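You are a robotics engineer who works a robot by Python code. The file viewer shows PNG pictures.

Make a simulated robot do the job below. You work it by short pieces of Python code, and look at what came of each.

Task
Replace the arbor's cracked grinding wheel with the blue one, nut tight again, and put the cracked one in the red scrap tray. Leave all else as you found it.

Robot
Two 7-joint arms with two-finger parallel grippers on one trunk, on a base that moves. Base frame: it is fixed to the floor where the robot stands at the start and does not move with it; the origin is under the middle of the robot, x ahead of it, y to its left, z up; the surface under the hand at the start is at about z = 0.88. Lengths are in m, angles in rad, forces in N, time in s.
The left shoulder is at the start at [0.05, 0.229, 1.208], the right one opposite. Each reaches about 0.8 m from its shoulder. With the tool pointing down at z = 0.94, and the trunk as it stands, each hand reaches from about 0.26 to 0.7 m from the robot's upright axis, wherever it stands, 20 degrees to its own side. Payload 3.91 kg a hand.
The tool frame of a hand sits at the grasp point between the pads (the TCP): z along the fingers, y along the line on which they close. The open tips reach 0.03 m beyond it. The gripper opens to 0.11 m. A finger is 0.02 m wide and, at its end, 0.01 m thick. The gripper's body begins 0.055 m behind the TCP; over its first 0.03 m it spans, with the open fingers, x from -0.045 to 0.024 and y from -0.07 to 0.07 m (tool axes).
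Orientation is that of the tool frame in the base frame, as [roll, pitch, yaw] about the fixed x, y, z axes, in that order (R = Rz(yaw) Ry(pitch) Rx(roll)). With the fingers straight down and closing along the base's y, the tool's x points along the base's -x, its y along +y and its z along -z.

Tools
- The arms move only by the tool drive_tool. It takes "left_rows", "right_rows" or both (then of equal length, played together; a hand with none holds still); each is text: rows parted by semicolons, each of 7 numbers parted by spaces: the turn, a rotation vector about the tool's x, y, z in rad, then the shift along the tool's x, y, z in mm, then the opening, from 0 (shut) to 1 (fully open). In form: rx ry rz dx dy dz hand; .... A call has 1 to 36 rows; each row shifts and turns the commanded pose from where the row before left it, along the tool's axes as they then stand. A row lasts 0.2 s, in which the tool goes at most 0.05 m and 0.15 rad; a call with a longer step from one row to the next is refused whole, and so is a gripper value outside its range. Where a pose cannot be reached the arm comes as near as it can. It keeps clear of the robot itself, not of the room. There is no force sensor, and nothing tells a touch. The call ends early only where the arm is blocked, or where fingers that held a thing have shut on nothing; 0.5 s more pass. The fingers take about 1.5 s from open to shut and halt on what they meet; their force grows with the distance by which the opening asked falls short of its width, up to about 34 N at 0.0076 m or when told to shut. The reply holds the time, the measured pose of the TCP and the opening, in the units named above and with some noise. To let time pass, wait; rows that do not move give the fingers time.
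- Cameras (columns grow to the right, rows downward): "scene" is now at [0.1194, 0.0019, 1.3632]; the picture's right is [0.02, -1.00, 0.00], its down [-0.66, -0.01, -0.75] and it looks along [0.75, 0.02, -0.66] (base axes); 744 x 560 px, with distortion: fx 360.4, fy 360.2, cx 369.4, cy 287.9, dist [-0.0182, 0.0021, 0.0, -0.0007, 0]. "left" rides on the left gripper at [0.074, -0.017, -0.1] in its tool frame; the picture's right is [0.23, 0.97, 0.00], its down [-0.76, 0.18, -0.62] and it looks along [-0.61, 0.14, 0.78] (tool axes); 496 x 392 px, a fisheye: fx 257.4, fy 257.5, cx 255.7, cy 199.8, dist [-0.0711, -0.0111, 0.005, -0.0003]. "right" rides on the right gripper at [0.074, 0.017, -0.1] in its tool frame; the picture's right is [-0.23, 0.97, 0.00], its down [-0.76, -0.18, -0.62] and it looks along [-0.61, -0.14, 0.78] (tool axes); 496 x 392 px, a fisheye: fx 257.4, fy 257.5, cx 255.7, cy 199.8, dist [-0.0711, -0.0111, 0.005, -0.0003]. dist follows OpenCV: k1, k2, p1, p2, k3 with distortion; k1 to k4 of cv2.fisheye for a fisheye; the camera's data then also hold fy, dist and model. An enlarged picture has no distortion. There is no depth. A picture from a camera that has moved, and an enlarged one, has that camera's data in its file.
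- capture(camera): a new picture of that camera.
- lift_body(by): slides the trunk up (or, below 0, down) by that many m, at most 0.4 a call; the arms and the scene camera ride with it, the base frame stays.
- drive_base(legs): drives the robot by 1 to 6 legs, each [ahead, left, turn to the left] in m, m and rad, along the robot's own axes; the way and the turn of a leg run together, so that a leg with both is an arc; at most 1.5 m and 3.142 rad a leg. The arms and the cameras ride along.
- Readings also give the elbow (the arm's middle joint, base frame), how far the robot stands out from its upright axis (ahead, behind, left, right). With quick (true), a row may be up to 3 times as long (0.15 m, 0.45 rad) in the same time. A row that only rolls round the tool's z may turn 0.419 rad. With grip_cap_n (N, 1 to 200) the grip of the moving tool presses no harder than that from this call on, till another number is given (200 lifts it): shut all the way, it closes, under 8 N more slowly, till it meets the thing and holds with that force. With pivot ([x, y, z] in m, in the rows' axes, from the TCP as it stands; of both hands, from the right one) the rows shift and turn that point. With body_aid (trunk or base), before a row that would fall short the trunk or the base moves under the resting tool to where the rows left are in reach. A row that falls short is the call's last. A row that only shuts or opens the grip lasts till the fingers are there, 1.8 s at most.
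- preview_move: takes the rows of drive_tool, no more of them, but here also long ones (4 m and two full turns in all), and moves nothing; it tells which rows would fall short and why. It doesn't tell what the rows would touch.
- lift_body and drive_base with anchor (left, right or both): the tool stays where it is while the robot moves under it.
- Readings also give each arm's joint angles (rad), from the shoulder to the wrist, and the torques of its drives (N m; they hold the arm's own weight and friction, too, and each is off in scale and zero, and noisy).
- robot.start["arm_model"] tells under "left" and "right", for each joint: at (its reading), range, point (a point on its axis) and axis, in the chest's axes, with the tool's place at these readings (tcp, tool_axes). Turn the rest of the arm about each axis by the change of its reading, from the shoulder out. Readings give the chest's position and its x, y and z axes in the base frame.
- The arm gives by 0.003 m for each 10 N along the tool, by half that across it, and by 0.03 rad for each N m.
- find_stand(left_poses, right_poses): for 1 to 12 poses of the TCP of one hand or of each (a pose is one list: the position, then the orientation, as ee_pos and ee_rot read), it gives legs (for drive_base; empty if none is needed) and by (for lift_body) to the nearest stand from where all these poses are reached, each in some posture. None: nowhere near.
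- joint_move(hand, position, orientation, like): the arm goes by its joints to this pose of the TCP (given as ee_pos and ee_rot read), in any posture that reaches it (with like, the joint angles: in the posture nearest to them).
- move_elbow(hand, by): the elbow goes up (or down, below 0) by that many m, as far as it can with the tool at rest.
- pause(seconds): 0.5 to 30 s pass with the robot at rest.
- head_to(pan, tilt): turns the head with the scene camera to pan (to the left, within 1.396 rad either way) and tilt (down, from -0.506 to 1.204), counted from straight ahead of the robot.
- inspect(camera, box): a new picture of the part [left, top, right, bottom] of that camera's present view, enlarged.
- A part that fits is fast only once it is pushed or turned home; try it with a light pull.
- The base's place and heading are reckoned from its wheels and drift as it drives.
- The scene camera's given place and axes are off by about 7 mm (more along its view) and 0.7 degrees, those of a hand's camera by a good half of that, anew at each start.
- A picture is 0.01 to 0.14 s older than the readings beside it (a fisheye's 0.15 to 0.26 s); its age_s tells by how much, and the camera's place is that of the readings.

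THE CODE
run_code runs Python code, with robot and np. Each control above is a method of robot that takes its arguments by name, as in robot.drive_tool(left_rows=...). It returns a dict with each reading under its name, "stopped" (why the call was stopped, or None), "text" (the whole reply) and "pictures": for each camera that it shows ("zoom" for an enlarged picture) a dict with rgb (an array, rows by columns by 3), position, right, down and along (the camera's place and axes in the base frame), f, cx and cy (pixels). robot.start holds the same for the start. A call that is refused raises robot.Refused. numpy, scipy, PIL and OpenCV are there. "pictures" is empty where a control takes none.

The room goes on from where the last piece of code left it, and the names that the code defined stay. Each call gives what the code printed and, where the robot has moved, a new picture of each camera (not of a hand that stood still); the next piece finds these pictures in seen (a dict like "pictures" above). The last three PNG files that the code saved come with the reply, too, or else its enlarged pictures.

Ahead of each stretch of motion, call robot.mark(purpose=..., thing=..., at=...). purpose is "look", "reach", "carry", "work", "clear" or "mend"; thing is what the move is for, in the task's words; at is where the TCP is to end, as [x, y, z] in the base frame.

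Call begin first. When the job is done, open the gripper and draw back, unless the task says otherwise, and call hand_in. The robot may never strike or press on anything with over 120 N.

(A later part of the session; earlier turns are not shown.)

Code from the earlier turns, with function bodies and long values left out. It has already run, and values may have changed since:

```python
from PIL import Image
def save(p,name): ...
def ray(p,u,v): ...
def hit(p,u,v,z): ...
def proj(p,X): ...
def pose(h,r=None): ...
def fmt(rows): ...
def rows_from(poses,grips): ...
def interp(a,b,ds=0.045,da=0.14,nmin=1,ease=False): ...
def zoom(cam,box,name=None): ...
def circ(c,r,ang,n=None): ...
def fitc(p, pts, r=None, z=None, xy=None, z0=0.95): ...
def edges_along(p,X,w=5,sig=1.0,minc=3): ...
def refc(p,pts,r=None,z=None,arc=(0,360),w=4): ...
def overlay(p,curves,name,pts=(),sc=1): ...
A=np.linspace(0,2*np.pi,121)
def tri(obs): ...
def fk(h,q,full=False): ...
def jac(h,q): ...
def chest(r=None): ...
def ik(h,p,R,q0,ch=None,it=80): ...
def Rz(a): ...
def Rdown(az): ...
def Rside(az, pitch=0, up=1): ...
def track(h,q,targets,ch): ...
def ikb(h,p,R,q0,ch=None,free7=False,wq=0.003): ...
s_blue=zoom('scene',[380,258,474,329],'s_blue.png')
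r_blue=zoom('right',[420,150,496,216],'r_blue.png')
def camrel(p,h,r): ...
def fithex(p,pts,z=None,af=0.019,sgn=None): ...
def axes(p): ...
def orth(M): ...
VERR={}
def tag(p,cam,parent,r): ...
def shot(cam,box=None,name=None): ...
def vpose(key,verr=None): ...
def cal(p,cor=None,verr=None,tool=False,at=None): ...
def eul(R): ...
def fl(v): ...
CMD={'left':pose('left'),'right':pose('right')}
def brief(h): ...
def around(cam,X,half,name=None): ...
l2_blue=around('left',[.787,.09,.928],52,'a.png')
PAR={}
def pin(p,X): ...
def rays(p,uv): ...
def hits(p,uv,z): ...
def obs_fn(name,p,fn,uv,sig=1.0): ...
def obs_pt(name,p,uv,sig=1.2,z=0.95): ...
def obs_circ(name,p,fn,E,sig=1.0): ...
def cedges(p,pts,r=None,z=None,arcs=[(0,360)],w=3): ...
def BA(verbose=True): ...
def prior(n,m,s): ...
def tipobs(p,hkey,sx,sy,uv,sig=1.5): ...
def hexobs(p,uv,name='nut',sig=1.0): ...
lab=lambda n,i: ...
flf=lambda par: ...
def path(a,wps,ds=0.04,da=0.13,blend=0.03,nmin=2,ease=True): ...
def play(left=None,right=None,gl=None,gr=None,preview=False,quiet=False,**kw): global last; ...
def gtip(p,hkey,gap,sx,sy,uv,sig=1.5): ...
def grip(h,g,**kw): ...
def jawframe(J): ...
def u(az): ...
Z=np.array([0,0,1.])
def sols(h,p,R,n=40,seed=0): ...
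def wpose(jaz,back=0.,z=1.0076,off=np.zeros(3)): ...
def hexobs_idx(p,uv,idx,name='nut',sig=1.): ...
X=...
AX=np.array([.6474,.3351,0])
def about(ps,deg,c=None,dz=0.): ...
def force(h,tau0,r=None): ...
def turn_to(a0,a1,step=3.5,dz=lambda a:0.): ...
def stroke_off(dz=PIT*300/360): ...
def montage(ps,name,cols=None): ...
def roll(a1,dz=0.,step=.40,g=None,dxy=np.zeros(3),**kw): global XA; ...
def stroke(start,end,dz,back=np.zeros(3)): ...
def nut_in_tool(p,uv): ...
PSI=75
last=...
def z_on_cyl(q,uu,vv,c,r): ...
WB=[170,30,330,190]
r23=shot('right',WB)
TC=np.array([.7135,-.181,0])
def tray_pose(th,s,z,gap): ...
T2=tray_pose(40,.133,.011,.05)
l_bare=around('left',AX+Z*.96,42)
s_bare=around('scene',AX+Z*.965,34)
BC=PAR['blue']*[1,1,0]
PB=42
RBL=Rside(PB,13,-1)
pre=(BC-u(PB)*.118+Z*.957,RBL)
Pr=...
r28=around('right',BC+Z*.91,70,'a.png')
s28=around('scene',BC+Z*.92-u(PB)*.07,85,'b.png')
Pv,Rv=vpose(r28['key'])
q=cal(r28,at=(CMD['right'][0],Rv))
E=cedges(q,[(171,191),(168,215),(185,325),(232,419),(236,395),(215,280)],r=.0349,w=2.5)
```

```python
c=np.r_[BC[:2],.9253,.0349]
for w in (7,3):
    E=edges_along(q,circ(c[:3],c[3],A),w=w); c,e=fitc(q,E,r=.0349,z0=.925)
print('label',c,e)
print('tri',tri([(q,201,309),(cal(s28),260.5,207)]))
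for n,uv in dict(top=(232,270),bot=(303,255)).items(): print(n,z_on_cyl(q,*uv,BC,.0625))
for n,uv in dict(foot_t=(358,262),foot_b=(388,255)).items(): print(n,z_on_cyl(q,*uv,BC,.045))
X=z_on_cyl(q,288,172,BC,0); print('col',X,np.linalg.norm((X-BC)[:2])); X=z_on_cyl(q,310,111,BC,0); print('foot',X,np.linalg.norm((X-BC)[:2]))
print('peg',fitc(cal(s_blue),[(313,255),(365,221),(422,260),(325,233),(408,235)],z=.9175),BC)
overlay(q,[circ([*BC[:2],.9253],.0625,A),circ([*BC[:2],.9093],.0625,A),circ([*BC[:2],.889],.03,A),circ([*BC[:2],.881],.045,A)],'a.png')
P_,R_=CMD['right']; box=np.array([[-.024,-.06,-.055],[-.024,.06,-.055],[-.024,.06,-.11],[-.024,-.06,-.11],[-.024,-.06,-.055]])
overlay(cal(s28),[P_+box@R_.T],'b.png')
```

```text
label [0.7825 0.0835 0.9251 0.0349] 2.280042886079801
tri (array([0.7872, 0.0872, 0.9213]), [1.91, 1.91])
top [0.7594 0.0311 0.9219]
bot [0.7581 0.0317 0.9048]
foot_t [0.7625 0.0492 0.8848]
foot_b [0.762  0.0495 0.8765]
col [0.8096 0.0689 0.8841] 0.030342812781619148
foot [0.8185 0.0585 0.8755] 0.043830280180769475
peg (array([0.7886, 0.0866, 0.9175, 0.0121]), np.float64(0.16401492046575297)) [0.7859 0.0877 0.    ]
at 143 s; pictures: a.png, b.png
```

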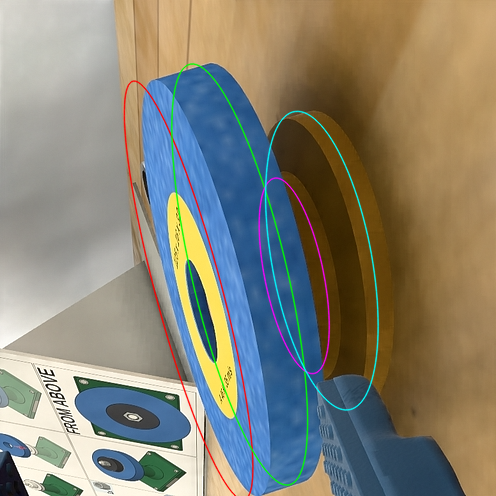

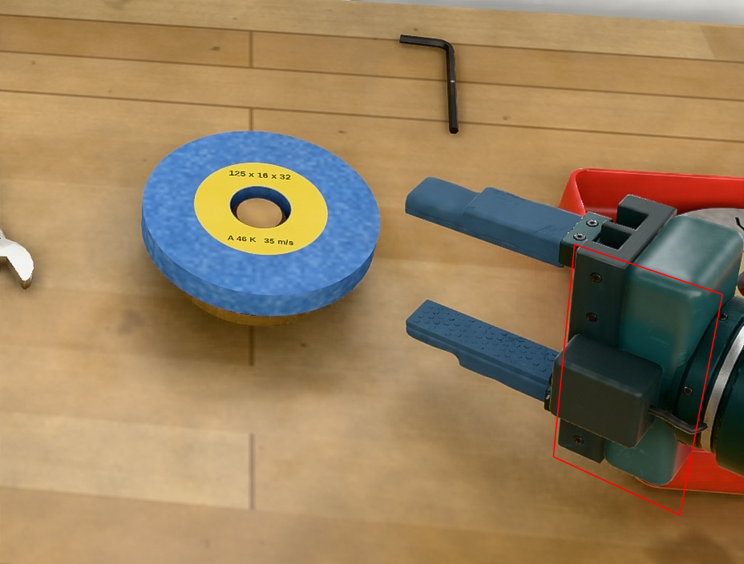

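```python
print(pin(cal(s28),[Pv+Rv@np.array([x,.0323,.0295]) for x in (-.0096,.0096)]),pin(cal(s28),PAR['blue']))
c=np.r_[BC[:2],.9213,.0349]
for w in (7,3):
    E28=edges_along(q,circ(c[:3],c[3],A),w=w); c,e=fitc(q,E28,r=.0349,z0=.9213)
print('label',c,e)
print(tri([(q,201,309),(cal(s_blue),370,242)]),tri([(cal(l2_blue),295,416),(cal(s_blue),370,242)]),tri([(cal(r_blue),291,274),(cal(s_blue),370,242)]))
print(r28['position'],cal(r28)['position'],q['position'],r28['loc'])
print({k:np.round(v*1000,1) for k,v in VERR.items()})
s29=around('scene',Pv+Rv@np.array([0,0,.03]),36,'a.png'); r29=shot('right',None,'c.png')
overlay(cal(r29),[circ([*AX[:2],.9493],.029,A),circ([*AX[:2],.9903],.005,A),circ([*BC[:2],.9253],.0625,A)],'c.png',sc=2.5)
```

```text
[[405.9379 320.9757]
 [427.3337 299.7758]] [[260.1012 206.9407]]
label [0.785  0.0879 0.9203 0.0349] 0.24769510463429828
(array([0.7872, 0.0872, 0.9213]), [1.9, 1.9]) (array([0.787 , 0.0872, 0.9242]), [0.04, 0.04]) (array([0.7851, 0.0878, 0.926 ]), [0.02, 0.02])
[ 0.6719 -0.1142  0.9639] [ 0.6705 -0.107   0.9617] [ 0.6706 -0.1065  0.961 ] [[ 1.  0. -0.]
 [ 0.  1. -0.]
 [-0. -0.  1.]]
{('left', 8.2): array([ 0.4,  0.2,  0.1,  0. , -0. ,  0.8]), ('left', 12.5): array([-0.7, -0.4,  0.2, -0.2,  0.3, -0.4]), ('right', 8.2): array([ 0.1,  0.1, -0. , -0.1,  0.1,  0.1]), ('scene', 8.2): array([ 0.1, -0.1, -0.1, -0. ,  0. , -0. ]), ('scene', 12.5): array([ 0. ,  0.1,  0.1,  0.2, -0.2,  0. ]), ('left', 15.3): array([-0.2,  0.4, -0.3,  0. ,  0. , -0.2]), ('scene', 15.3): array([-0. , -0.1, -0. , -0.1,  0.1, -0. ]), ('right', 20.8): array([ 0.2, -0.6, -0.3,  0. , -0. , -0.4]), ('scene', 20.8): array([ 0. ,  0.1,  0. ,  0.1, -0.1, -0. ]), ('left', 40.8): array([ 0.8,  0.1,  1.5,  0.3, -0. , -0.1]), ('right', 40.8): array([-0.6,  0.3, -1.1, -0.3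, -0.1,  0.3]), ('scene', 40.8): array([-0.1, -0. , -0. , -0.1,  0.2,  0.1])}
at 143 s; pictures: a.png, c.png
```

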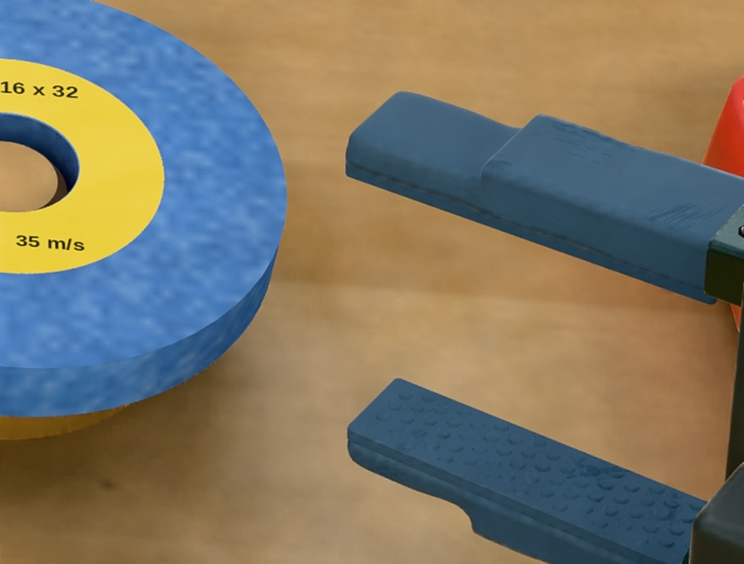

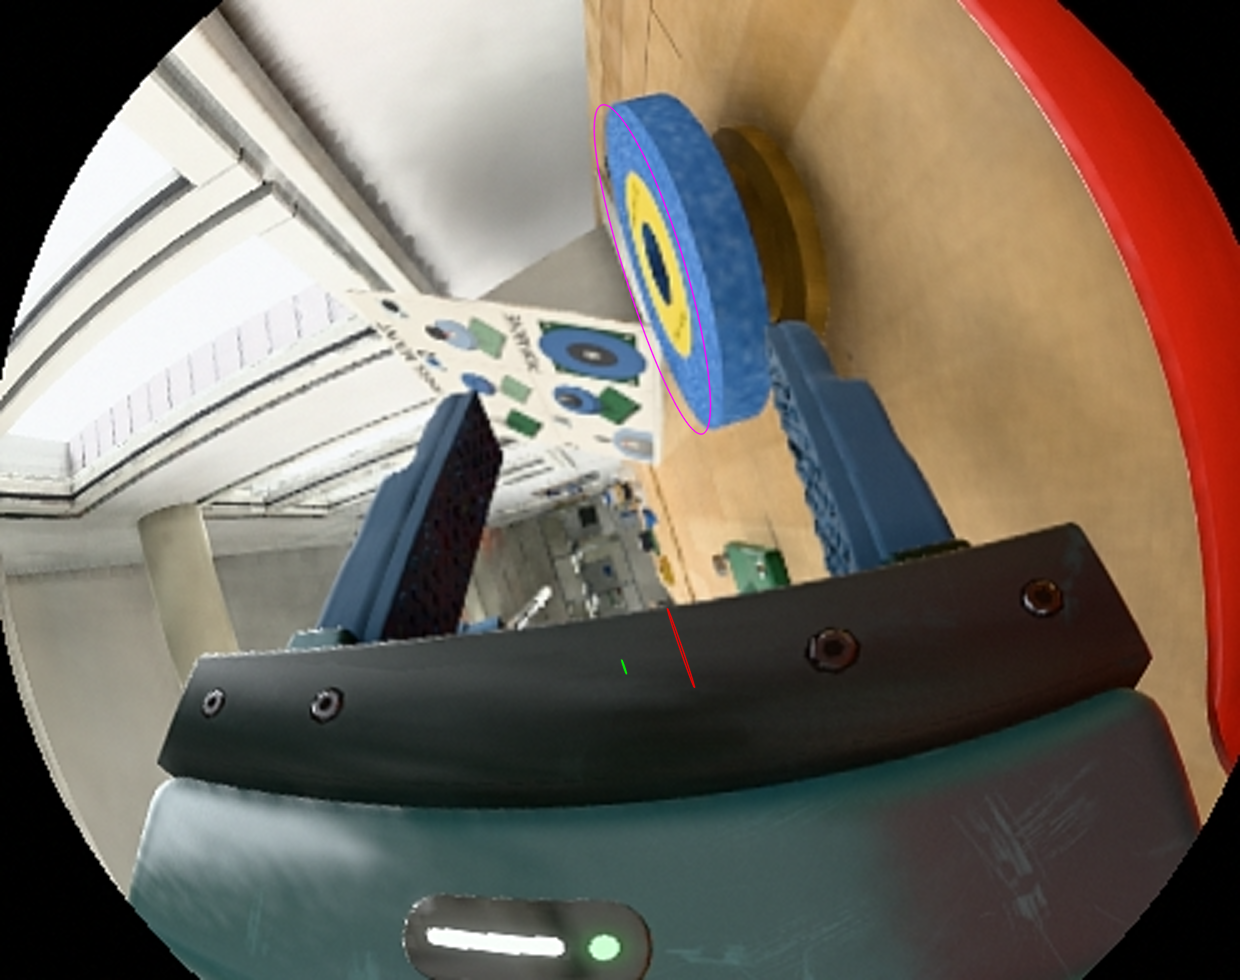

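```python
r30=shot('right',[170,100,340,270]); qt=cal(r30,tool=True)
def fing(g): return [np.array([[.0096,s*(g/2+.0005),-.02],[.0096,s*(g/2+.0005),.0293],[-.0096,s*(g/2+.0005),.0293],[-.0096,s*(g/2+.0005),-.02]]) for s in (1,-1)]
overlay(qt,fing(.0636),'a.png',sc=2)
overlay(cal(s29),[Pv+f@Rv.T for f in fing(.0636)],'b.png')
print(r30['position'],r28['position'],r30['along'],r28['along'],r28['f'],r28['cx'],r28['cy'],r28['age_s'])
```

```text
[ 0.6719 -0.1142  0.9639] [ 0.6719 -0.1142  0.9639] [ 0.1857  0.9817 -0.0413] [ 0.1857  0.9817 -0.0413] 660.3 181.7 567.7 0.253
at 143 s; pictures: a.png, b.png
```

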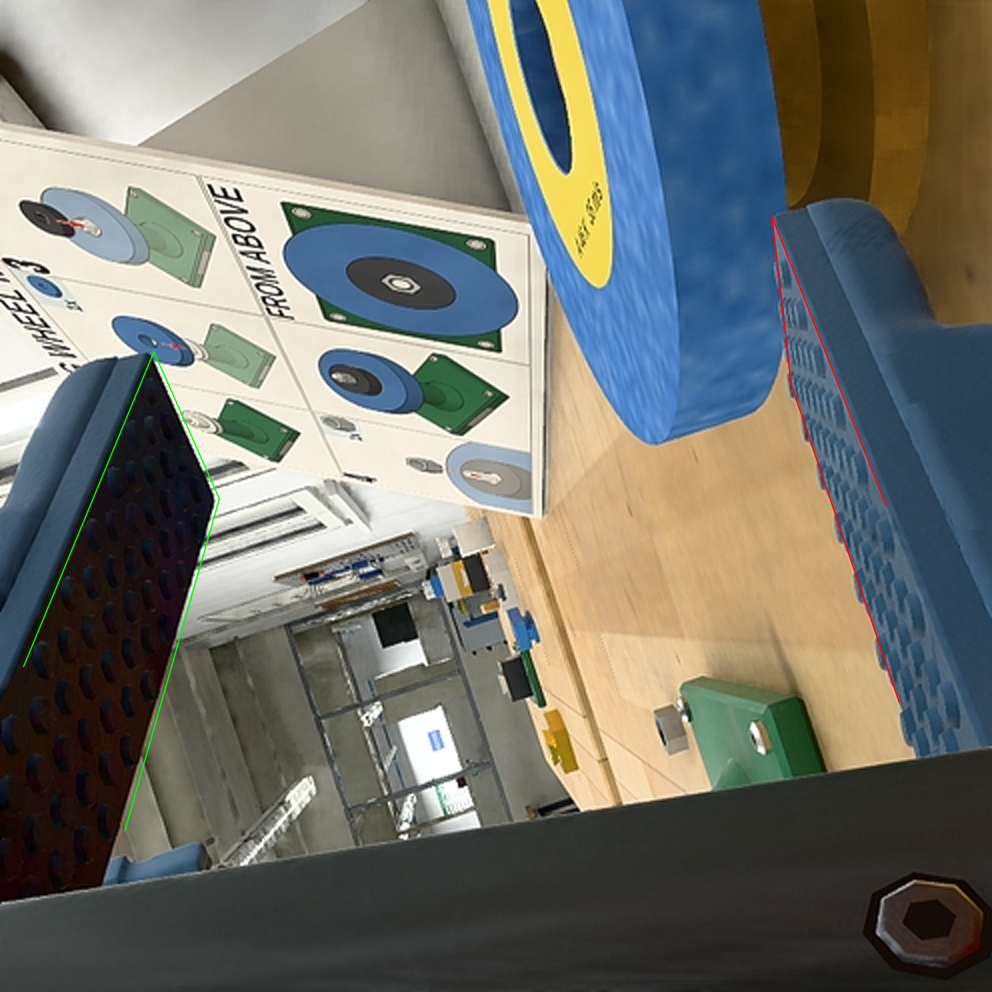

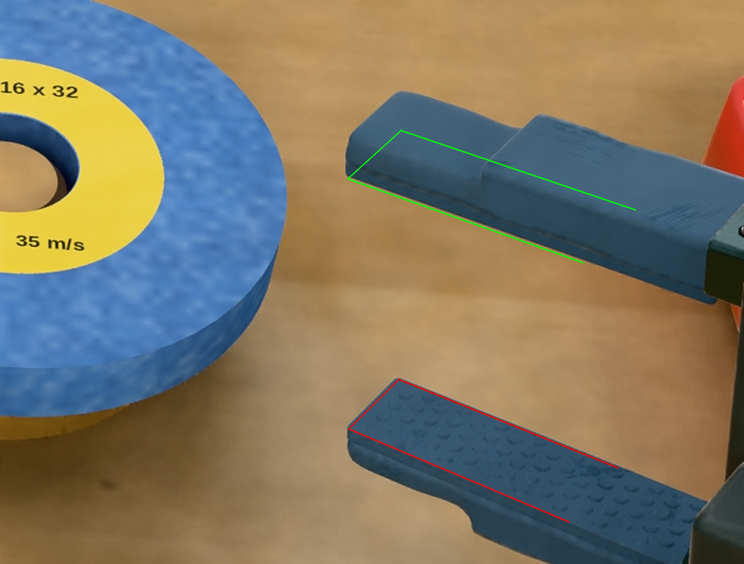

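```python
BC=np.array([.786,.0876,0]); RBL=Rside(PB,11,-1)
piv=BC+u(PB)*.03+Z*.9052; BG=(piv-RBL[:,2]*.096-RBL[:,1]*.008,RBL); print(BG[0])
play(right=path(CMD['right'],[(BG[0]-RBL[:,2]*.028,RBL)],ds=.012),gr=.51)
r31=shot('right',[190,20,370,200]); Pv,Rv=vpose(r31['key']); q=cal(r31,at=(CMD['right'][0],Rv))
overlay(q,[circ([*BC[:2],.9212],.0625,A),circ([*BC[:2],.9052],.0625,A),circ([*BC[:2],.885],.045,A),circ([*BC[:2],.877],.045,A)],'a.png',sc=2); s31=around('scene',BC+Z*.92-u(PB)*.07,85,'b.png')
```

```text
[0.7394 0.0456 0.9314]
t 144.9 stopped None right [0.7193 0.0257 0.9355] rot [-1.764, 0.001, -0.839] xaz 311.93 gap 0.0559 
  q [0.969, 0.614, -1.449, 1.489, -0.176, 0.22, -0.347] tau [11.49, -0.74, 7.05, 3.83, 0.05, 0.46, -0.02] 
  elbow [0.3235, -0.2243, 1.061] chest [0.2219, 0.2389, 1.2075] err [ 0.3282 -1.5476 -1.2133] [-0.004   0.0902 -0.0711]
at 145 s; pictures: scene, right, a.png, b.png
```

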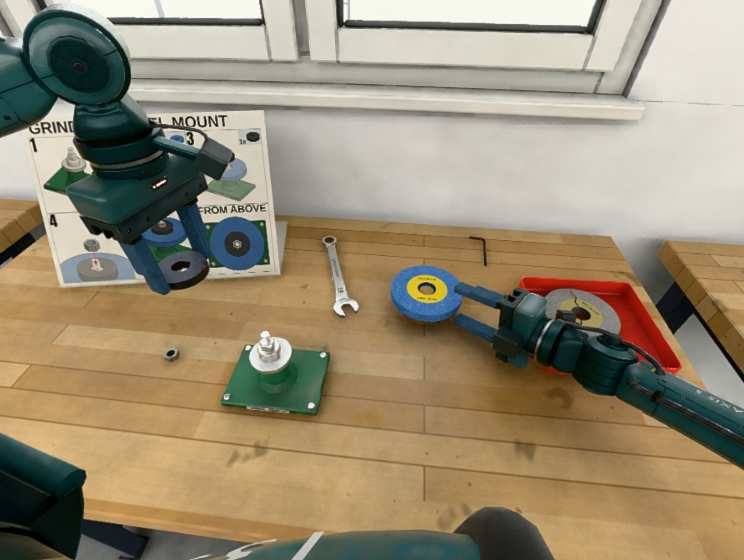

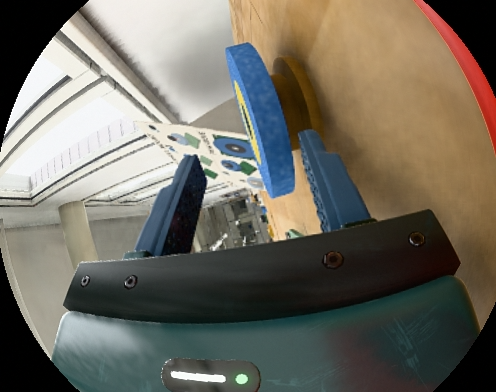

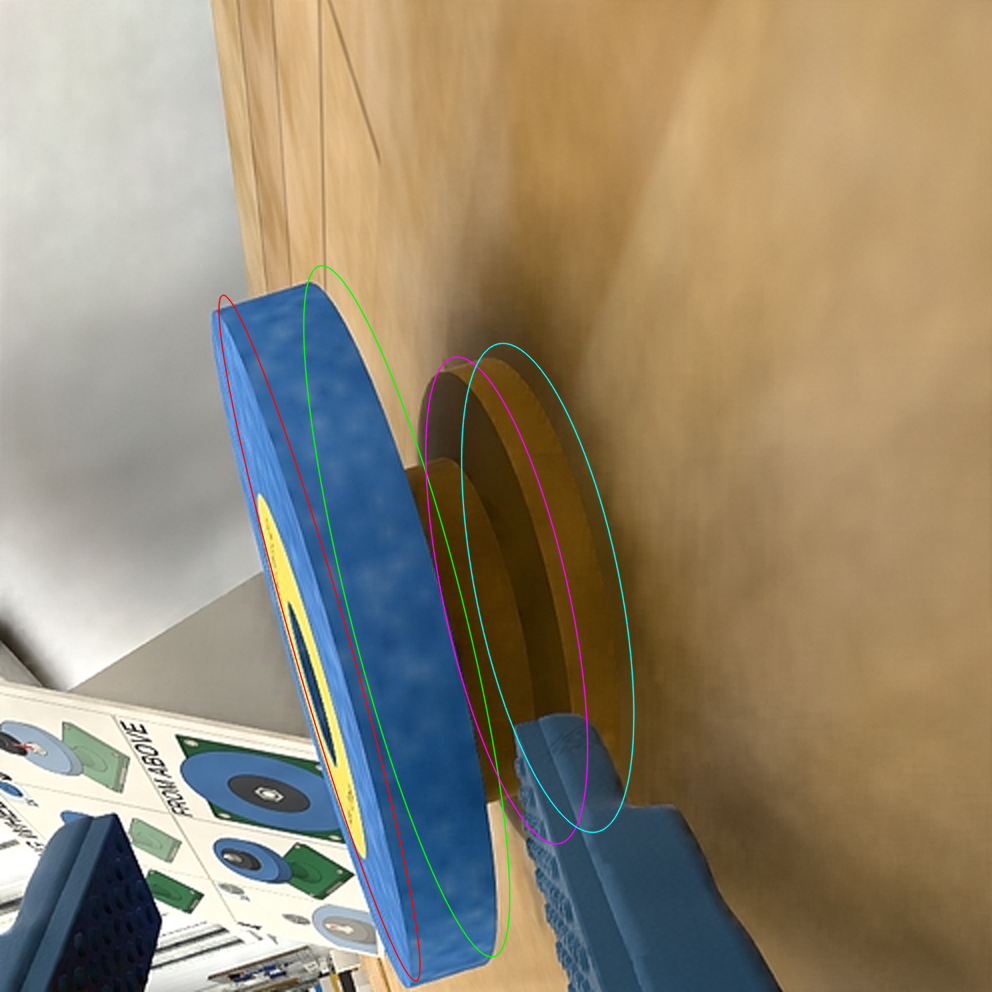

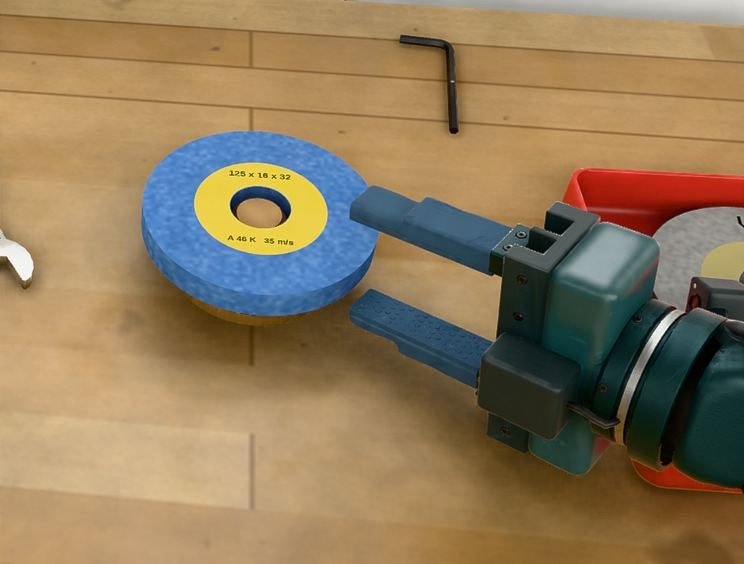

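```python
BG=(BG[0]+Z*.0025-RBL[:,0]*.001,RBL)
play(right=path(CMD['right'],[BG],ds=.01)); tr1=np.array(last['right_joint torques']); r32=shot('right',[190,20,370,200])
grip('right',.2,quiet=True); grip('right',0); print(force('right',tr1))
r33=shot('right',[190,20,370,200]); montage([r32,r33],'a.png'); s33=around('scene',BC+Z*.92-u(PB)*.07,85,'b.png')
```

```text
t 146.4 stopped None right [0.7393 0.0444 0.9341] rot [-1.764, 0.001, -0.839] xaz 311.93 gap 0.0559 
  q [0.984, 0.529, -1.457, 1.414, -0.182, 0.208, -0.34] tau [12.31, -0.21, 6.82, 4.2, 0.09, 0.38, 0.02] 
  elbow [0.3421, -0.21, 1.057] chest [0.2219, 0.239, 1.2075] err [ 0.5715 -1.9821  0.2293] [-0.004   0.0902 -0.0711]
t 147.7 stopped None right [0.7395 0.0434 0.9349] rot [-1.764, -0.004, -0.84] xaz 311.87 gap 0.016 
  q [0.981, 0.531, -1.452, 1.415, -0.183, 0.209, -0.346] tau [12.59, -1.34, 7.31, 4.35, 0.12, 0.48, 0.01] 
  elbow [0.342, -0.2089, 1.0549] chest [0.2219, 0.2389, 1.2075] err [ 0.7715 -2.9821  1.0293] [-0.2171 -0.1013 -0.1286]
(array([ 2.8075,  1.3261, -0.3872]), array([ 0.1825, -0.1757,  0.1586]))
at 148 s; pictures: scene, right, a.png, b.png
```

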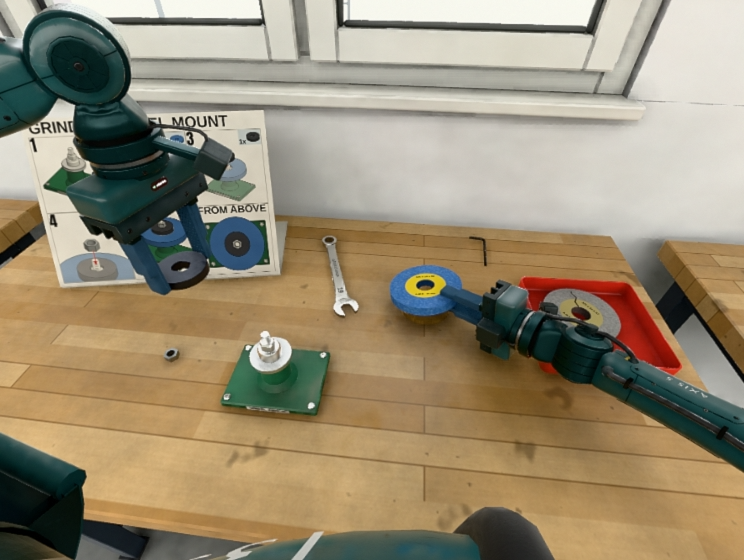

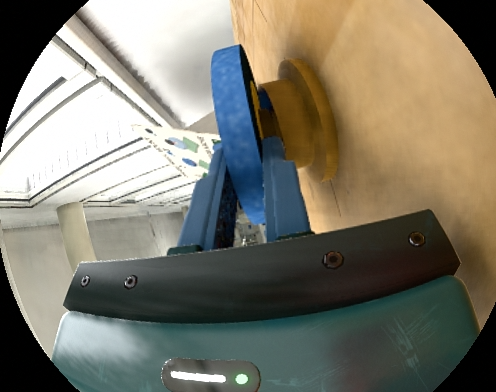

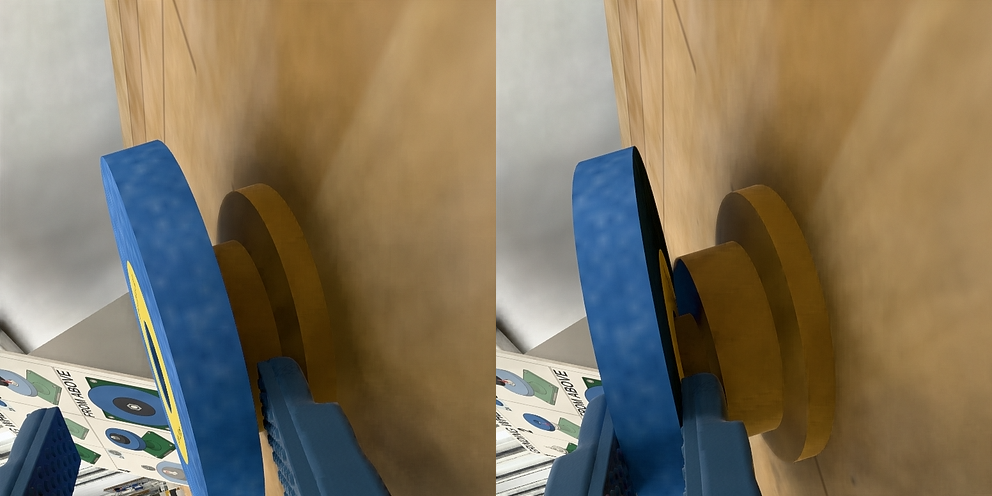

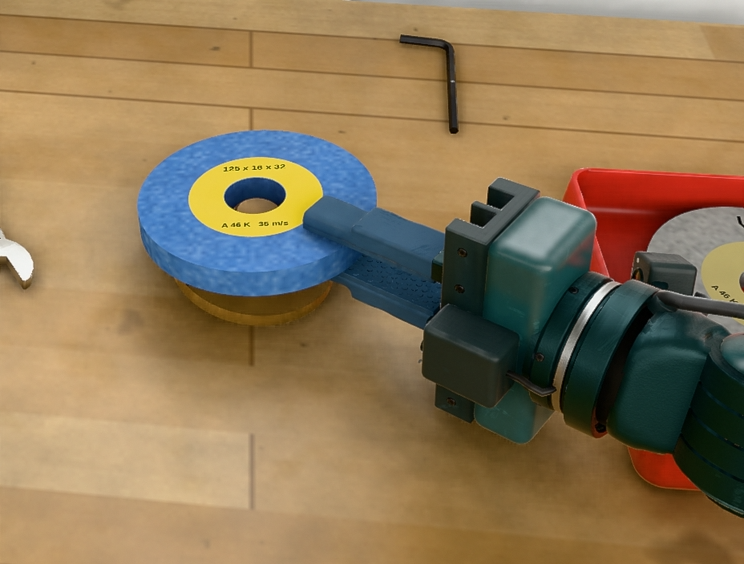

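```python
r34=shot('right',WB); s34=around('scene',BC+Z*.93-u(PB)*.02,36,'b.png')
def tcirc(cx,y,cz,r,ang=A): return np.stack([cx+r*np.cos(ang),y+0*ang,cz+r*np.sin(ang)],1)
overlay(cal(r34,tool=True),[tcirc(0,.008,.066,.0625),tcirc(0,-.008,.066,.0625),tcirc(0,.008,.066,.035)],'a.png',sc=2)
overlay(cal(r23,tool=True),[tcirc(0,.008,.066,.0625),tcirc(0,-.008,.066,.0625),tcirc(0,.008,.066,.035)],'c.png',sc=2)
Pv,Rv=vpose(r34['key'])
overlay(cal(s34),[Pv+tcirc(0,-.008,.066,.035)@Rv.T,Pv+tcirc(0,-.008,.066,.0162)@Rv.T]+[Pv+f@Rv.T for f in fing(.016)],'b.png')
```

```text
at 148 s; pictures: a.png, c.png, b.png
```

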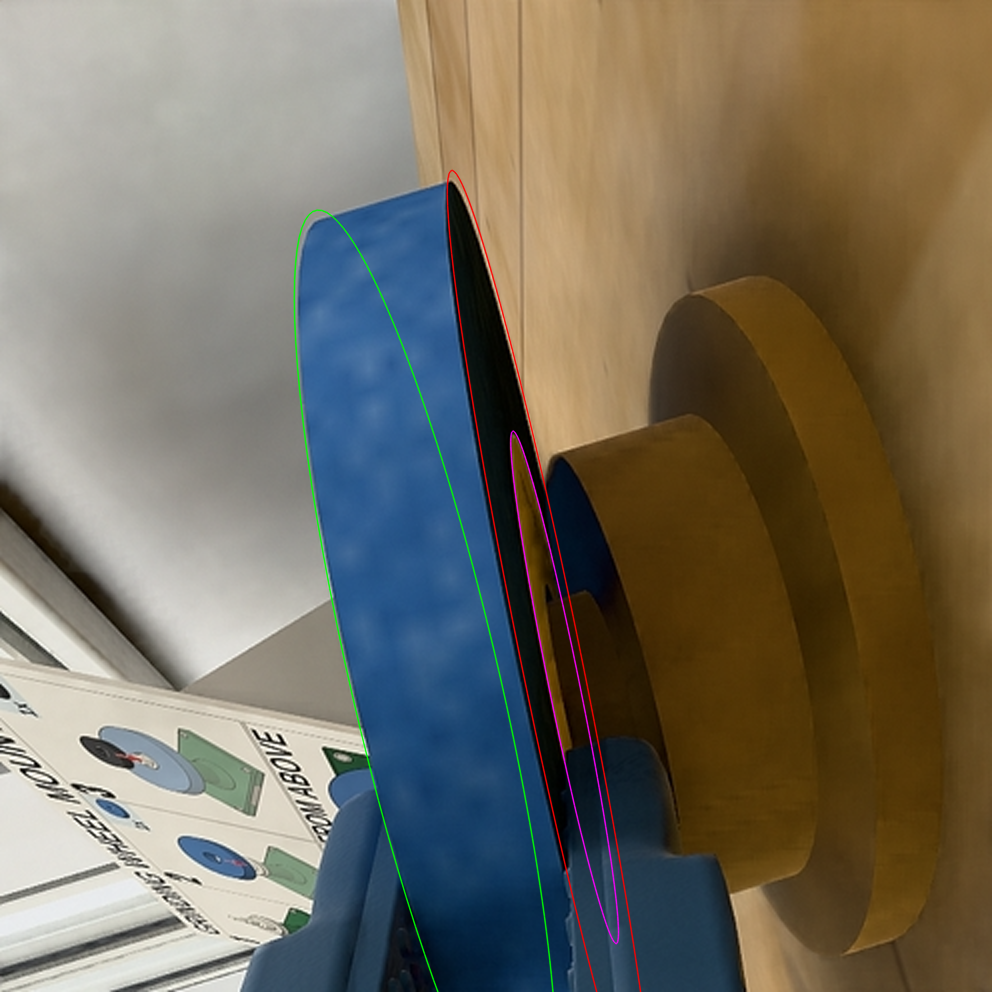

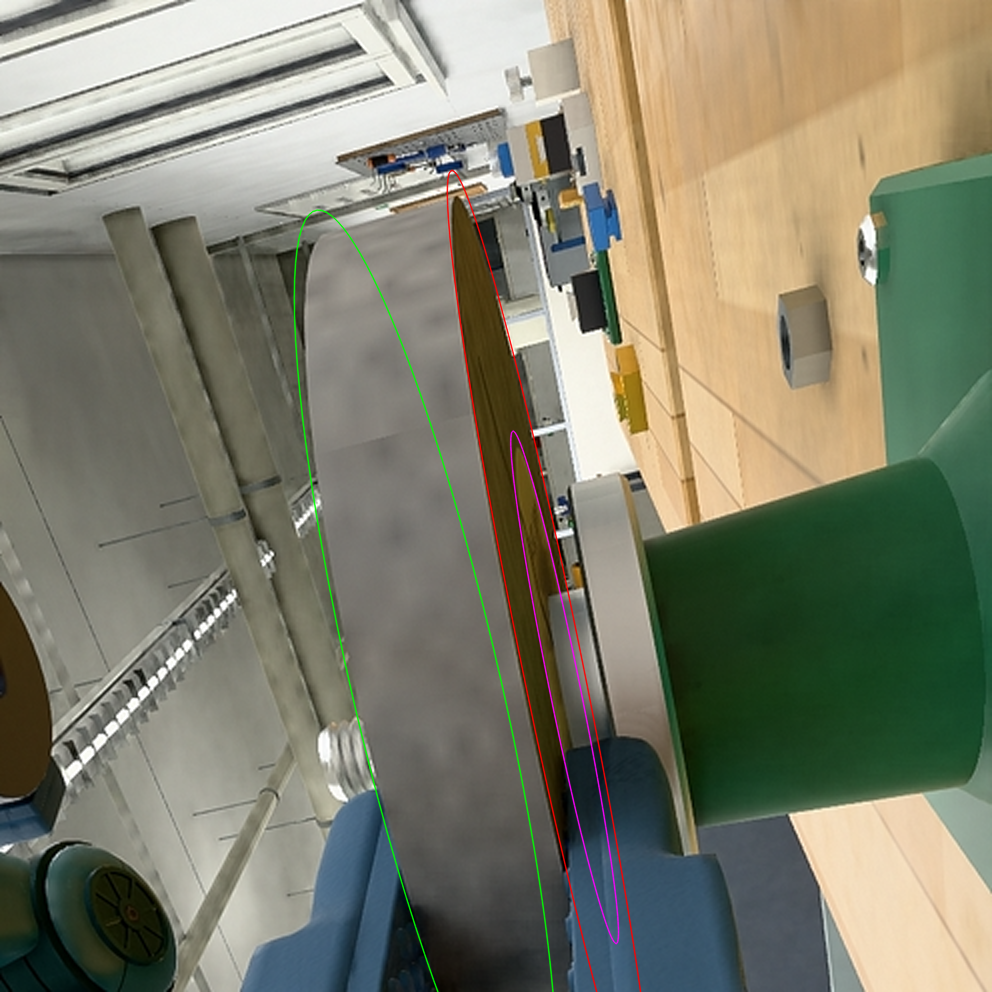

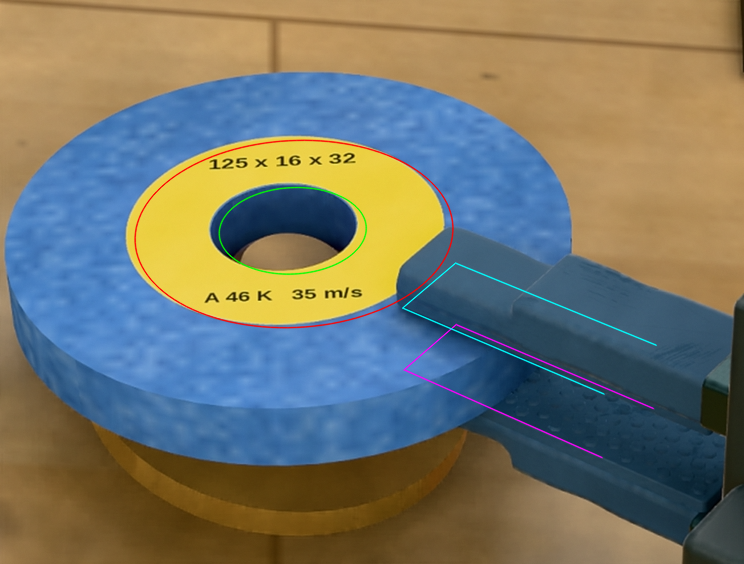

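```python
RW=Rside(PSI,-.7,-1); W_UP=(AX+Z*1.006-u(PSI)*.067,RW)
robot.mark(purpose="carry",thing="blue wheel",at=fl(AX+Z*.957-u(PSI)*.067))
Pr=path(CMD['right'],[(BG[0]+Z*.012,RBL)],ds=.005,ease=False)
Pr+=path(Pr[-1],[(BG[0]+Z*.06,RBL),([.68,.16,1.025],Rside(62,3,-1)),(W_UP[0]+Z*.02,RW),W_UP],ds=.024,da=.07,blend=.018)
print(len(Pr),play(right=Pr,preview=True)); play(right=Pr)
LB=[221,0,305,84]
l35=shot('left',LB); s35=around('scene',AX+Z*1.0,45,'b.png'); r35=shot('right',WB); montage([l35,r35],'a.png')
```

```text
19 every row is in reach
t 152.5 stopped None right [0.6303 0.2695 1.0056] rot [-1.556, -0.003, -0.268] xaz 344.64 gap 0.016 
  q [1.004, 0.265, -1.539, 1.587, -0.23, 0.372, -0.339] tau [12.51, -4.71, 8.42, 5.79, 0.59, 0.65, 0.03] 
  elbow [0.3956, -0.1476, 1.0436] chest [0.2221, 0.239, 1.2075] err [ 0.2409 -0.883  -0.4   ] [ 0.0976 -0.2046 -0.355 ]
at 153 s; pictures: scene, right, b.png, a.png
```

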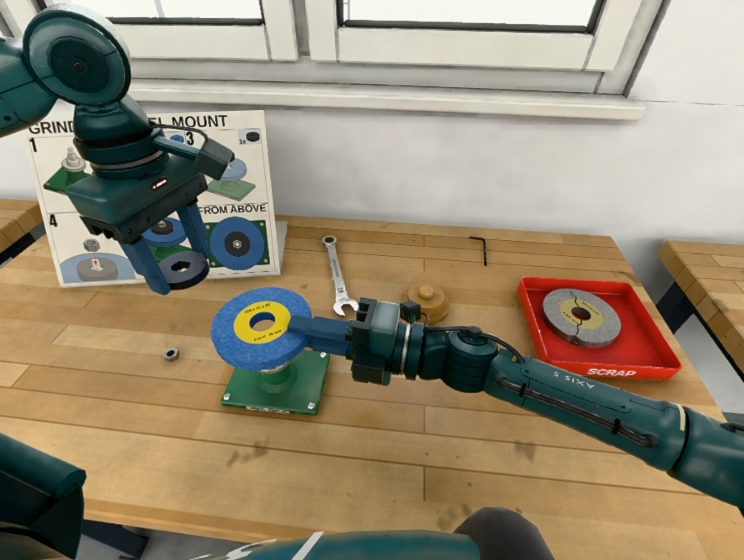

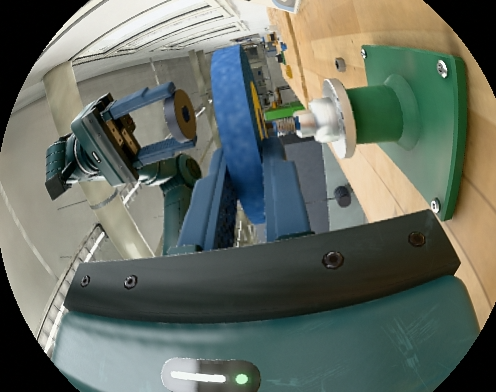

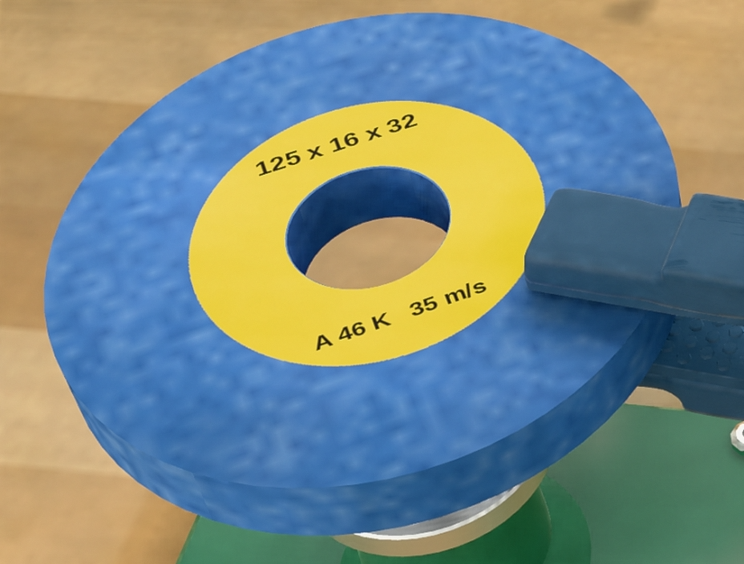

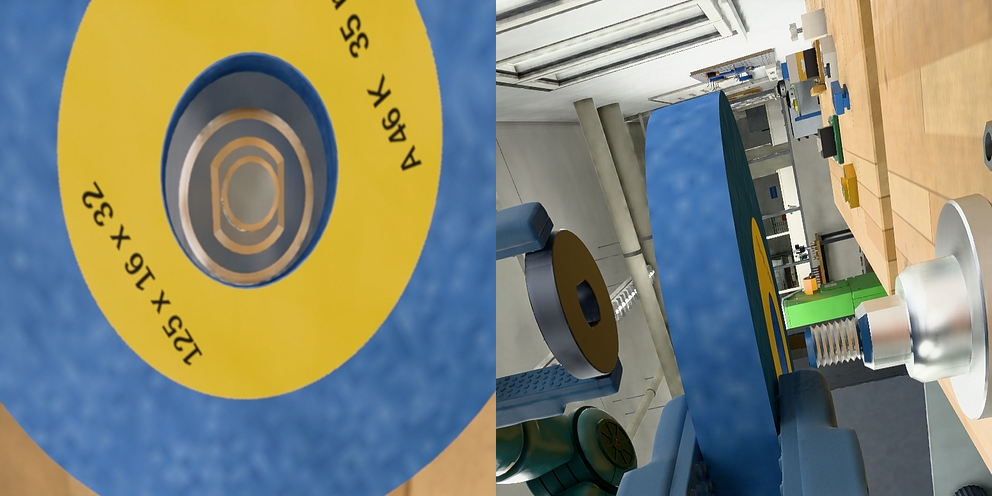

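```python
def circle_at(q,c,r,ws=(7,3),arc=(0,360)):
    c=np.r_[c,r]
    for w in ws:
        E=edges_along(q,circ(c[:3],c[3],np.radians(np.linspace(*arc,100))),w=w); c,e=fitc(q,E,z=c[2])
    return c,e
q=cal(l35)
cl,e=refc(q,[(57,150),(250,399),(442,130),(120,325),(385,315),(85,10)],z=1.013); print(cl,e)
cbo,e=refc(q,[(161,170),(250,52),(339,165),(250,289)],z=1.013); print(cbo,e)
cs=hit(q,251,194,.9903); cbs,e=fitc(q,[(179,200),(247,109),(314,195),(245,285)],z=.961); print(cs,cbs,q['position'])
d=np.r_[(cs[:2]+cbs[:2])/2-cbo[:2],0]; print(d)
assert np.linalg.norm(d)<.006
p=CMD['right'][0]+d
play(right=path(CMD['right'],[(p-Z*.010,RW),(p-Z*.029,RW)],ds=.008,blend=.004))
l36=shot('left',LB); s36=around('scene',AX+Z*.98,45,'b.png'); r36=shot('right',WB); montage([l36,r36],'a.png')
q=cal(l36); print(circle_at(q,np.r_[cs[:2],.984],.0349,(9,3)),hit(q,251,194,.9903))
```

```text
[0.6483 0.3338 1.013  0.0351] 0.022196596800193254
[0.6483 0.3338 1.013  0.0163] 0.04634974988199068
[0.6474 0.3356 0.9903] [0.6474 0.3359 0.961  0.0158] [0.6571 0.341  1.2146]
[-0.0009  0.0019  0.    ]
t 154.1 stopped None right [0.629  0.2702 0.9763] rot [-1.557, -0.002, -0.265] xaz 344.82 gap 0.016 
  q [0.935, 0.248, -1.529, 1.522, -0.25, 0.417, -0.389] tau [11.46, -4.9, 8.48, 5.67, 0.63, 0.81, -0.03] 
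  elbow [0.384, -0.139, 1.0253] chest [0.2221, 0.239, 1.2075] err [-0.1454 -2.1131 -0.7   ] [ 0.0575 -0.1342 -0.1833]
(array([0.6472, 0.3351, 0.984 , 0.0354]), np.float64(0.022134915601091522)) [0.6474 0.3356 0.9903]
at 154 s; pictures: scene, right, b.png, a.png
```

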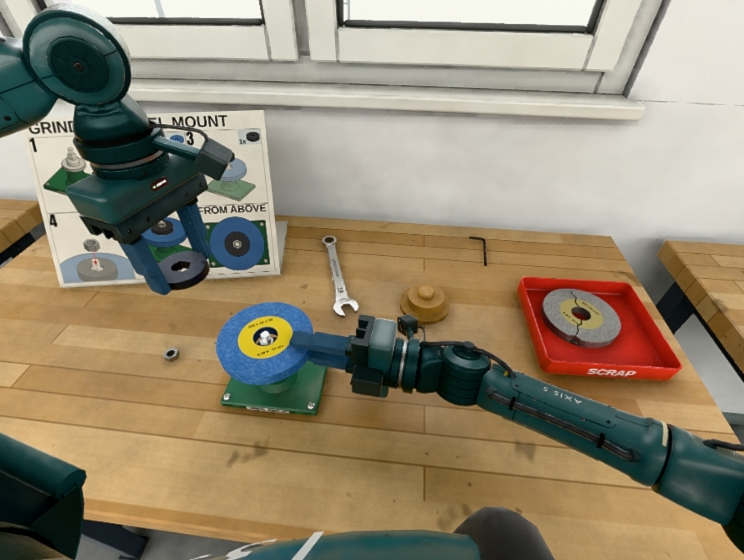

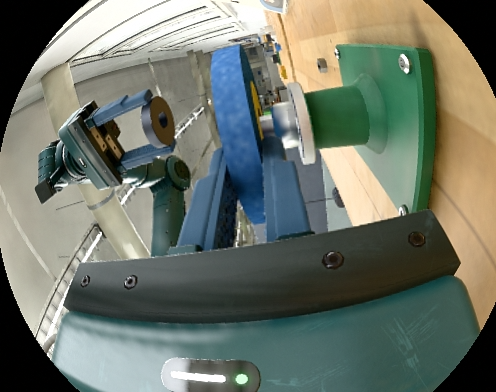

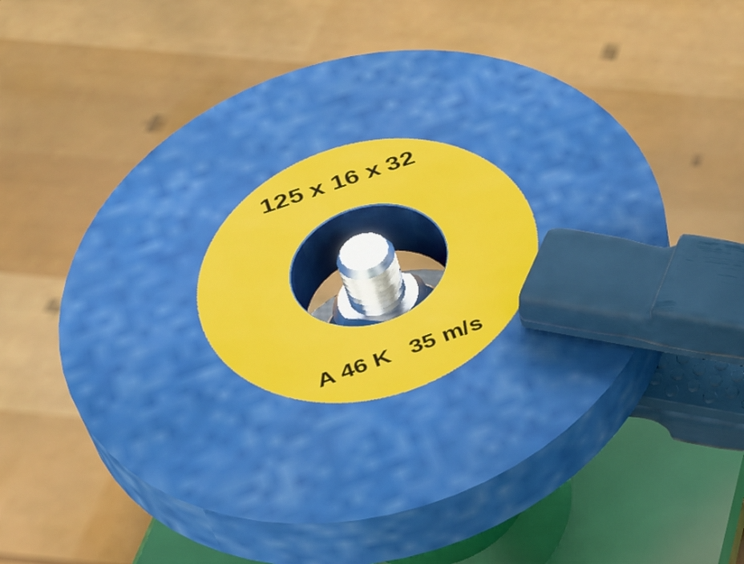

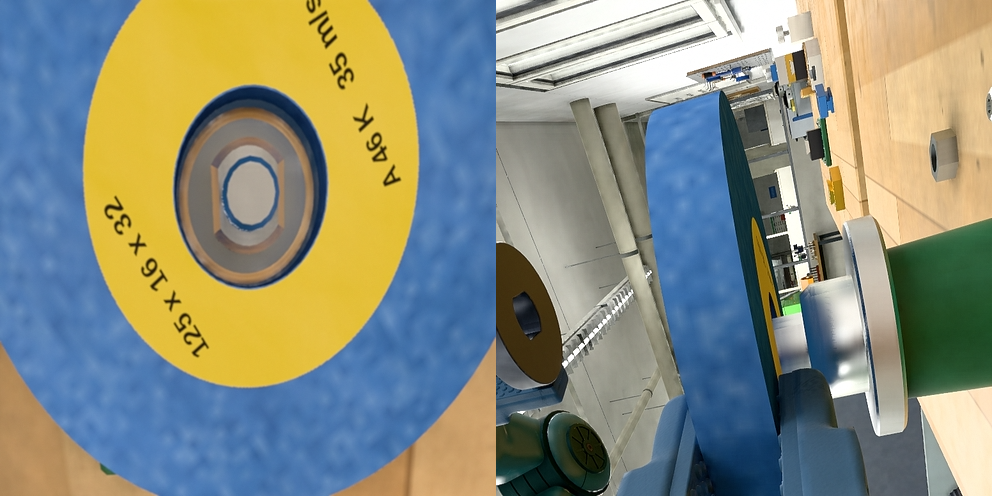

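```python
tr1=np.array(last['right_joint torques']); p=CMD['right'][0]+[.0002,.0007,0]; WP=p*[1,1,0]
play(right=[(WP+Z*z,RW) for z in (.975,.973,.971,.969,.967,.965)]); F=force('right',tr1)[0]; print(F); r37=shot('right',WB)
if F[2]>-5.5:
    robot.mark(purpose="work",thing="seat the blue wheel",at=fl(WP+Z*.9565))
    play(right=path(CMD['right'],[(WP+Z*.9565,Rside(PSI,-.2,-1))],ds=.002,ease=False)); print(force('right',tr1))
r38=shot('right',WB); l38=shot('left',LB); montage([r37,r38,l38],'a.png'); s38=around('scene',AX+Z*.965,50,'b.png')
```

```text
t 155.6 stopped None right [0.6289 0.2699 0.9666] rot [-1.547, -0.004, -0.269] xaz 344.59 gap 0.016 
  q [0.902, 0.237, -1.517, 1.494, -0.255, 0.438, -0.417] tau [11.01, -4.99, 5.92, 5.49, 0.34, 0.56, 0.11] 
  elbow [0.3848, -0.133, 1.0177] chest [0.2219, 0.2386, 1.2076] err [-0.4454 -3.1131  1.6   ] [ 0.5801 -0.3952 -0.4112]
[-1.5581  2.3422 -2.4373]
t 156.9 stopped None right [0.6301 0.2705 0.9572] rot [-1.569, -0.004, -0.266] xaz 344.76 gap 0.016 
  q [0.904, 0.234, -1.532, 1.473, -0.262, 0.443, -0.417] tau [11.66, -5.68, 7.36, 6.72, 0.56, 0.82, 0.08] 
  elbow [0.381, -0.1313, 1.0201] chest [0.222, 0.2387, 1.2075] err [ 0.7546 -2.5131  0.7   ] [-0.1535 -0.1959 -0.2409]
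(array([-2.9865,  1.7536,  1.3785]), array([-0.6833,  0.3087, -0.3755]))
at 157 s; pictures: scene, right, a.png, b.png
```

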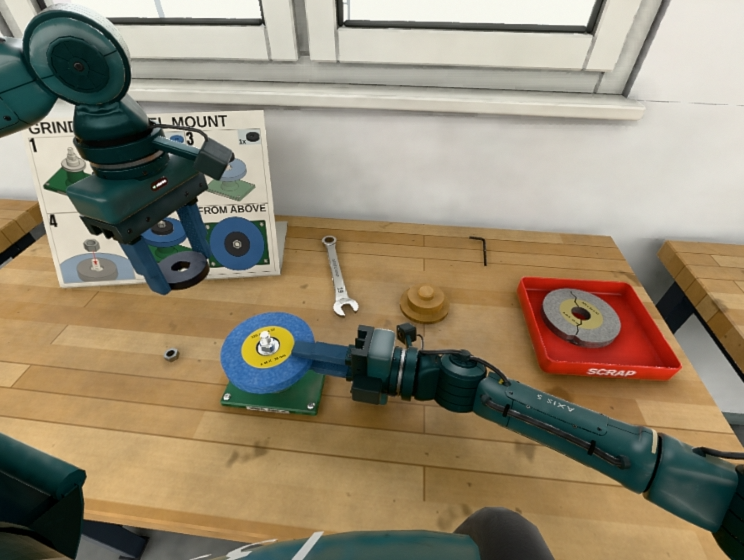

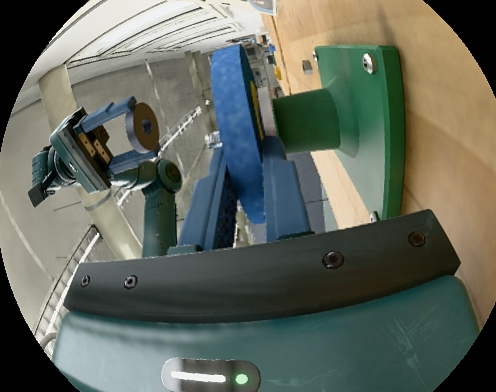

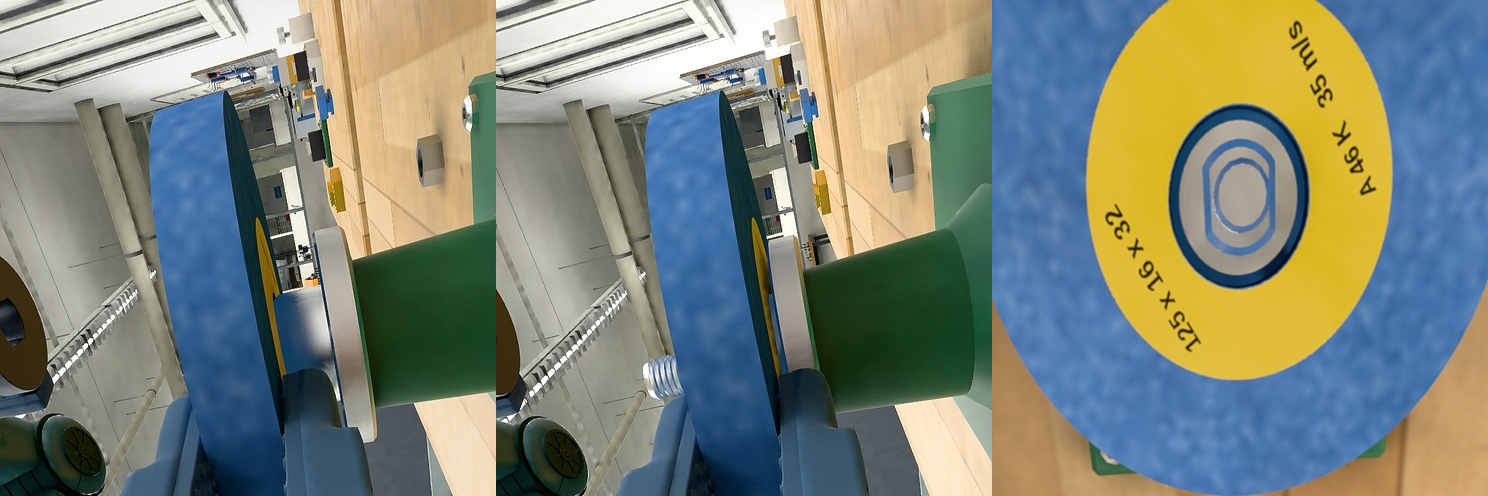

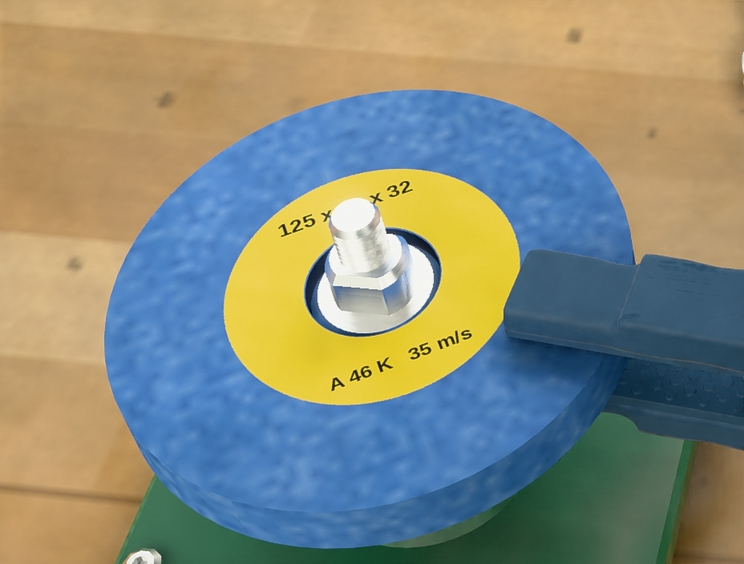

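```python
play(right=path(CMD['right'],[(WP+Z*.9545,Rside(PSI,0,-1))],ease=False)); print(force('right',tr1)); r39=shot('right',WB)
RS=(AX+Z*1.003-u(PSI)*.15,Rside(PSI,0,-1))
robot.mark(purpose="clear",thing="blue wheel",at=fl(RS[0]))
grip('right',.33,quiet=True); r40=shot('right',WB)
play(right=path(CMD['right'],[(CMD['right'][0]-u(PSI)*.05+Z*.002,RS[1]),RS],ds=.022,blend=.01))
r41=around('right',AX+Z*.965,50); montage([r39,r40,r41],'a.png'); s41=around('scene',AX+Z*.965,50,'b.png')
```

```text
t 157.5 stopped None right [0.6302 0.2704 0.9568] rot [-1.566, -0.004, -0.265] xaz 344.82 gap 0.016 
  q [0.899, 0.232, -1.529, 1.47, -0.262, 0.449, -0.421] tau [10.19, -6.13, 6.8, 5.67, 0.44, 0.76, -0.09] 
  elbow [0.3814, -0.1295, 1.0179] chest [0.2219, 0.2386, 1.2076] err [ 0.8546 -2.6131  2.3   ] [ 0.2057 -0.2928 -0.1828]
(array([ 0.074 ,  4.0808, -3.4643]), array([ 0.2092, -0.1079, -0.0526]))
t 160.8 stopped None right [0.6098 0.1877 1.0034] rot [-1.576, -0.002, -0.265] xaz 344.82 gap 0.0357 
  q [1.005, 0.501, -1.518, 1.71, -0.246, 0.48, -0.318] tau [10.78, -1.82, 6.8, 4.19, 0.36, 0.46, 0.08] 
  elbow [0.3495, -0.2038, 1.0562] chest [0.2219, 0.2389, 1.2075] err [ 1.2229 -2.5111  0.4   ] [-0.3177 -0.033  -0.1837]
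at 161 s; pictures: scene, right, a.png, b.png
```

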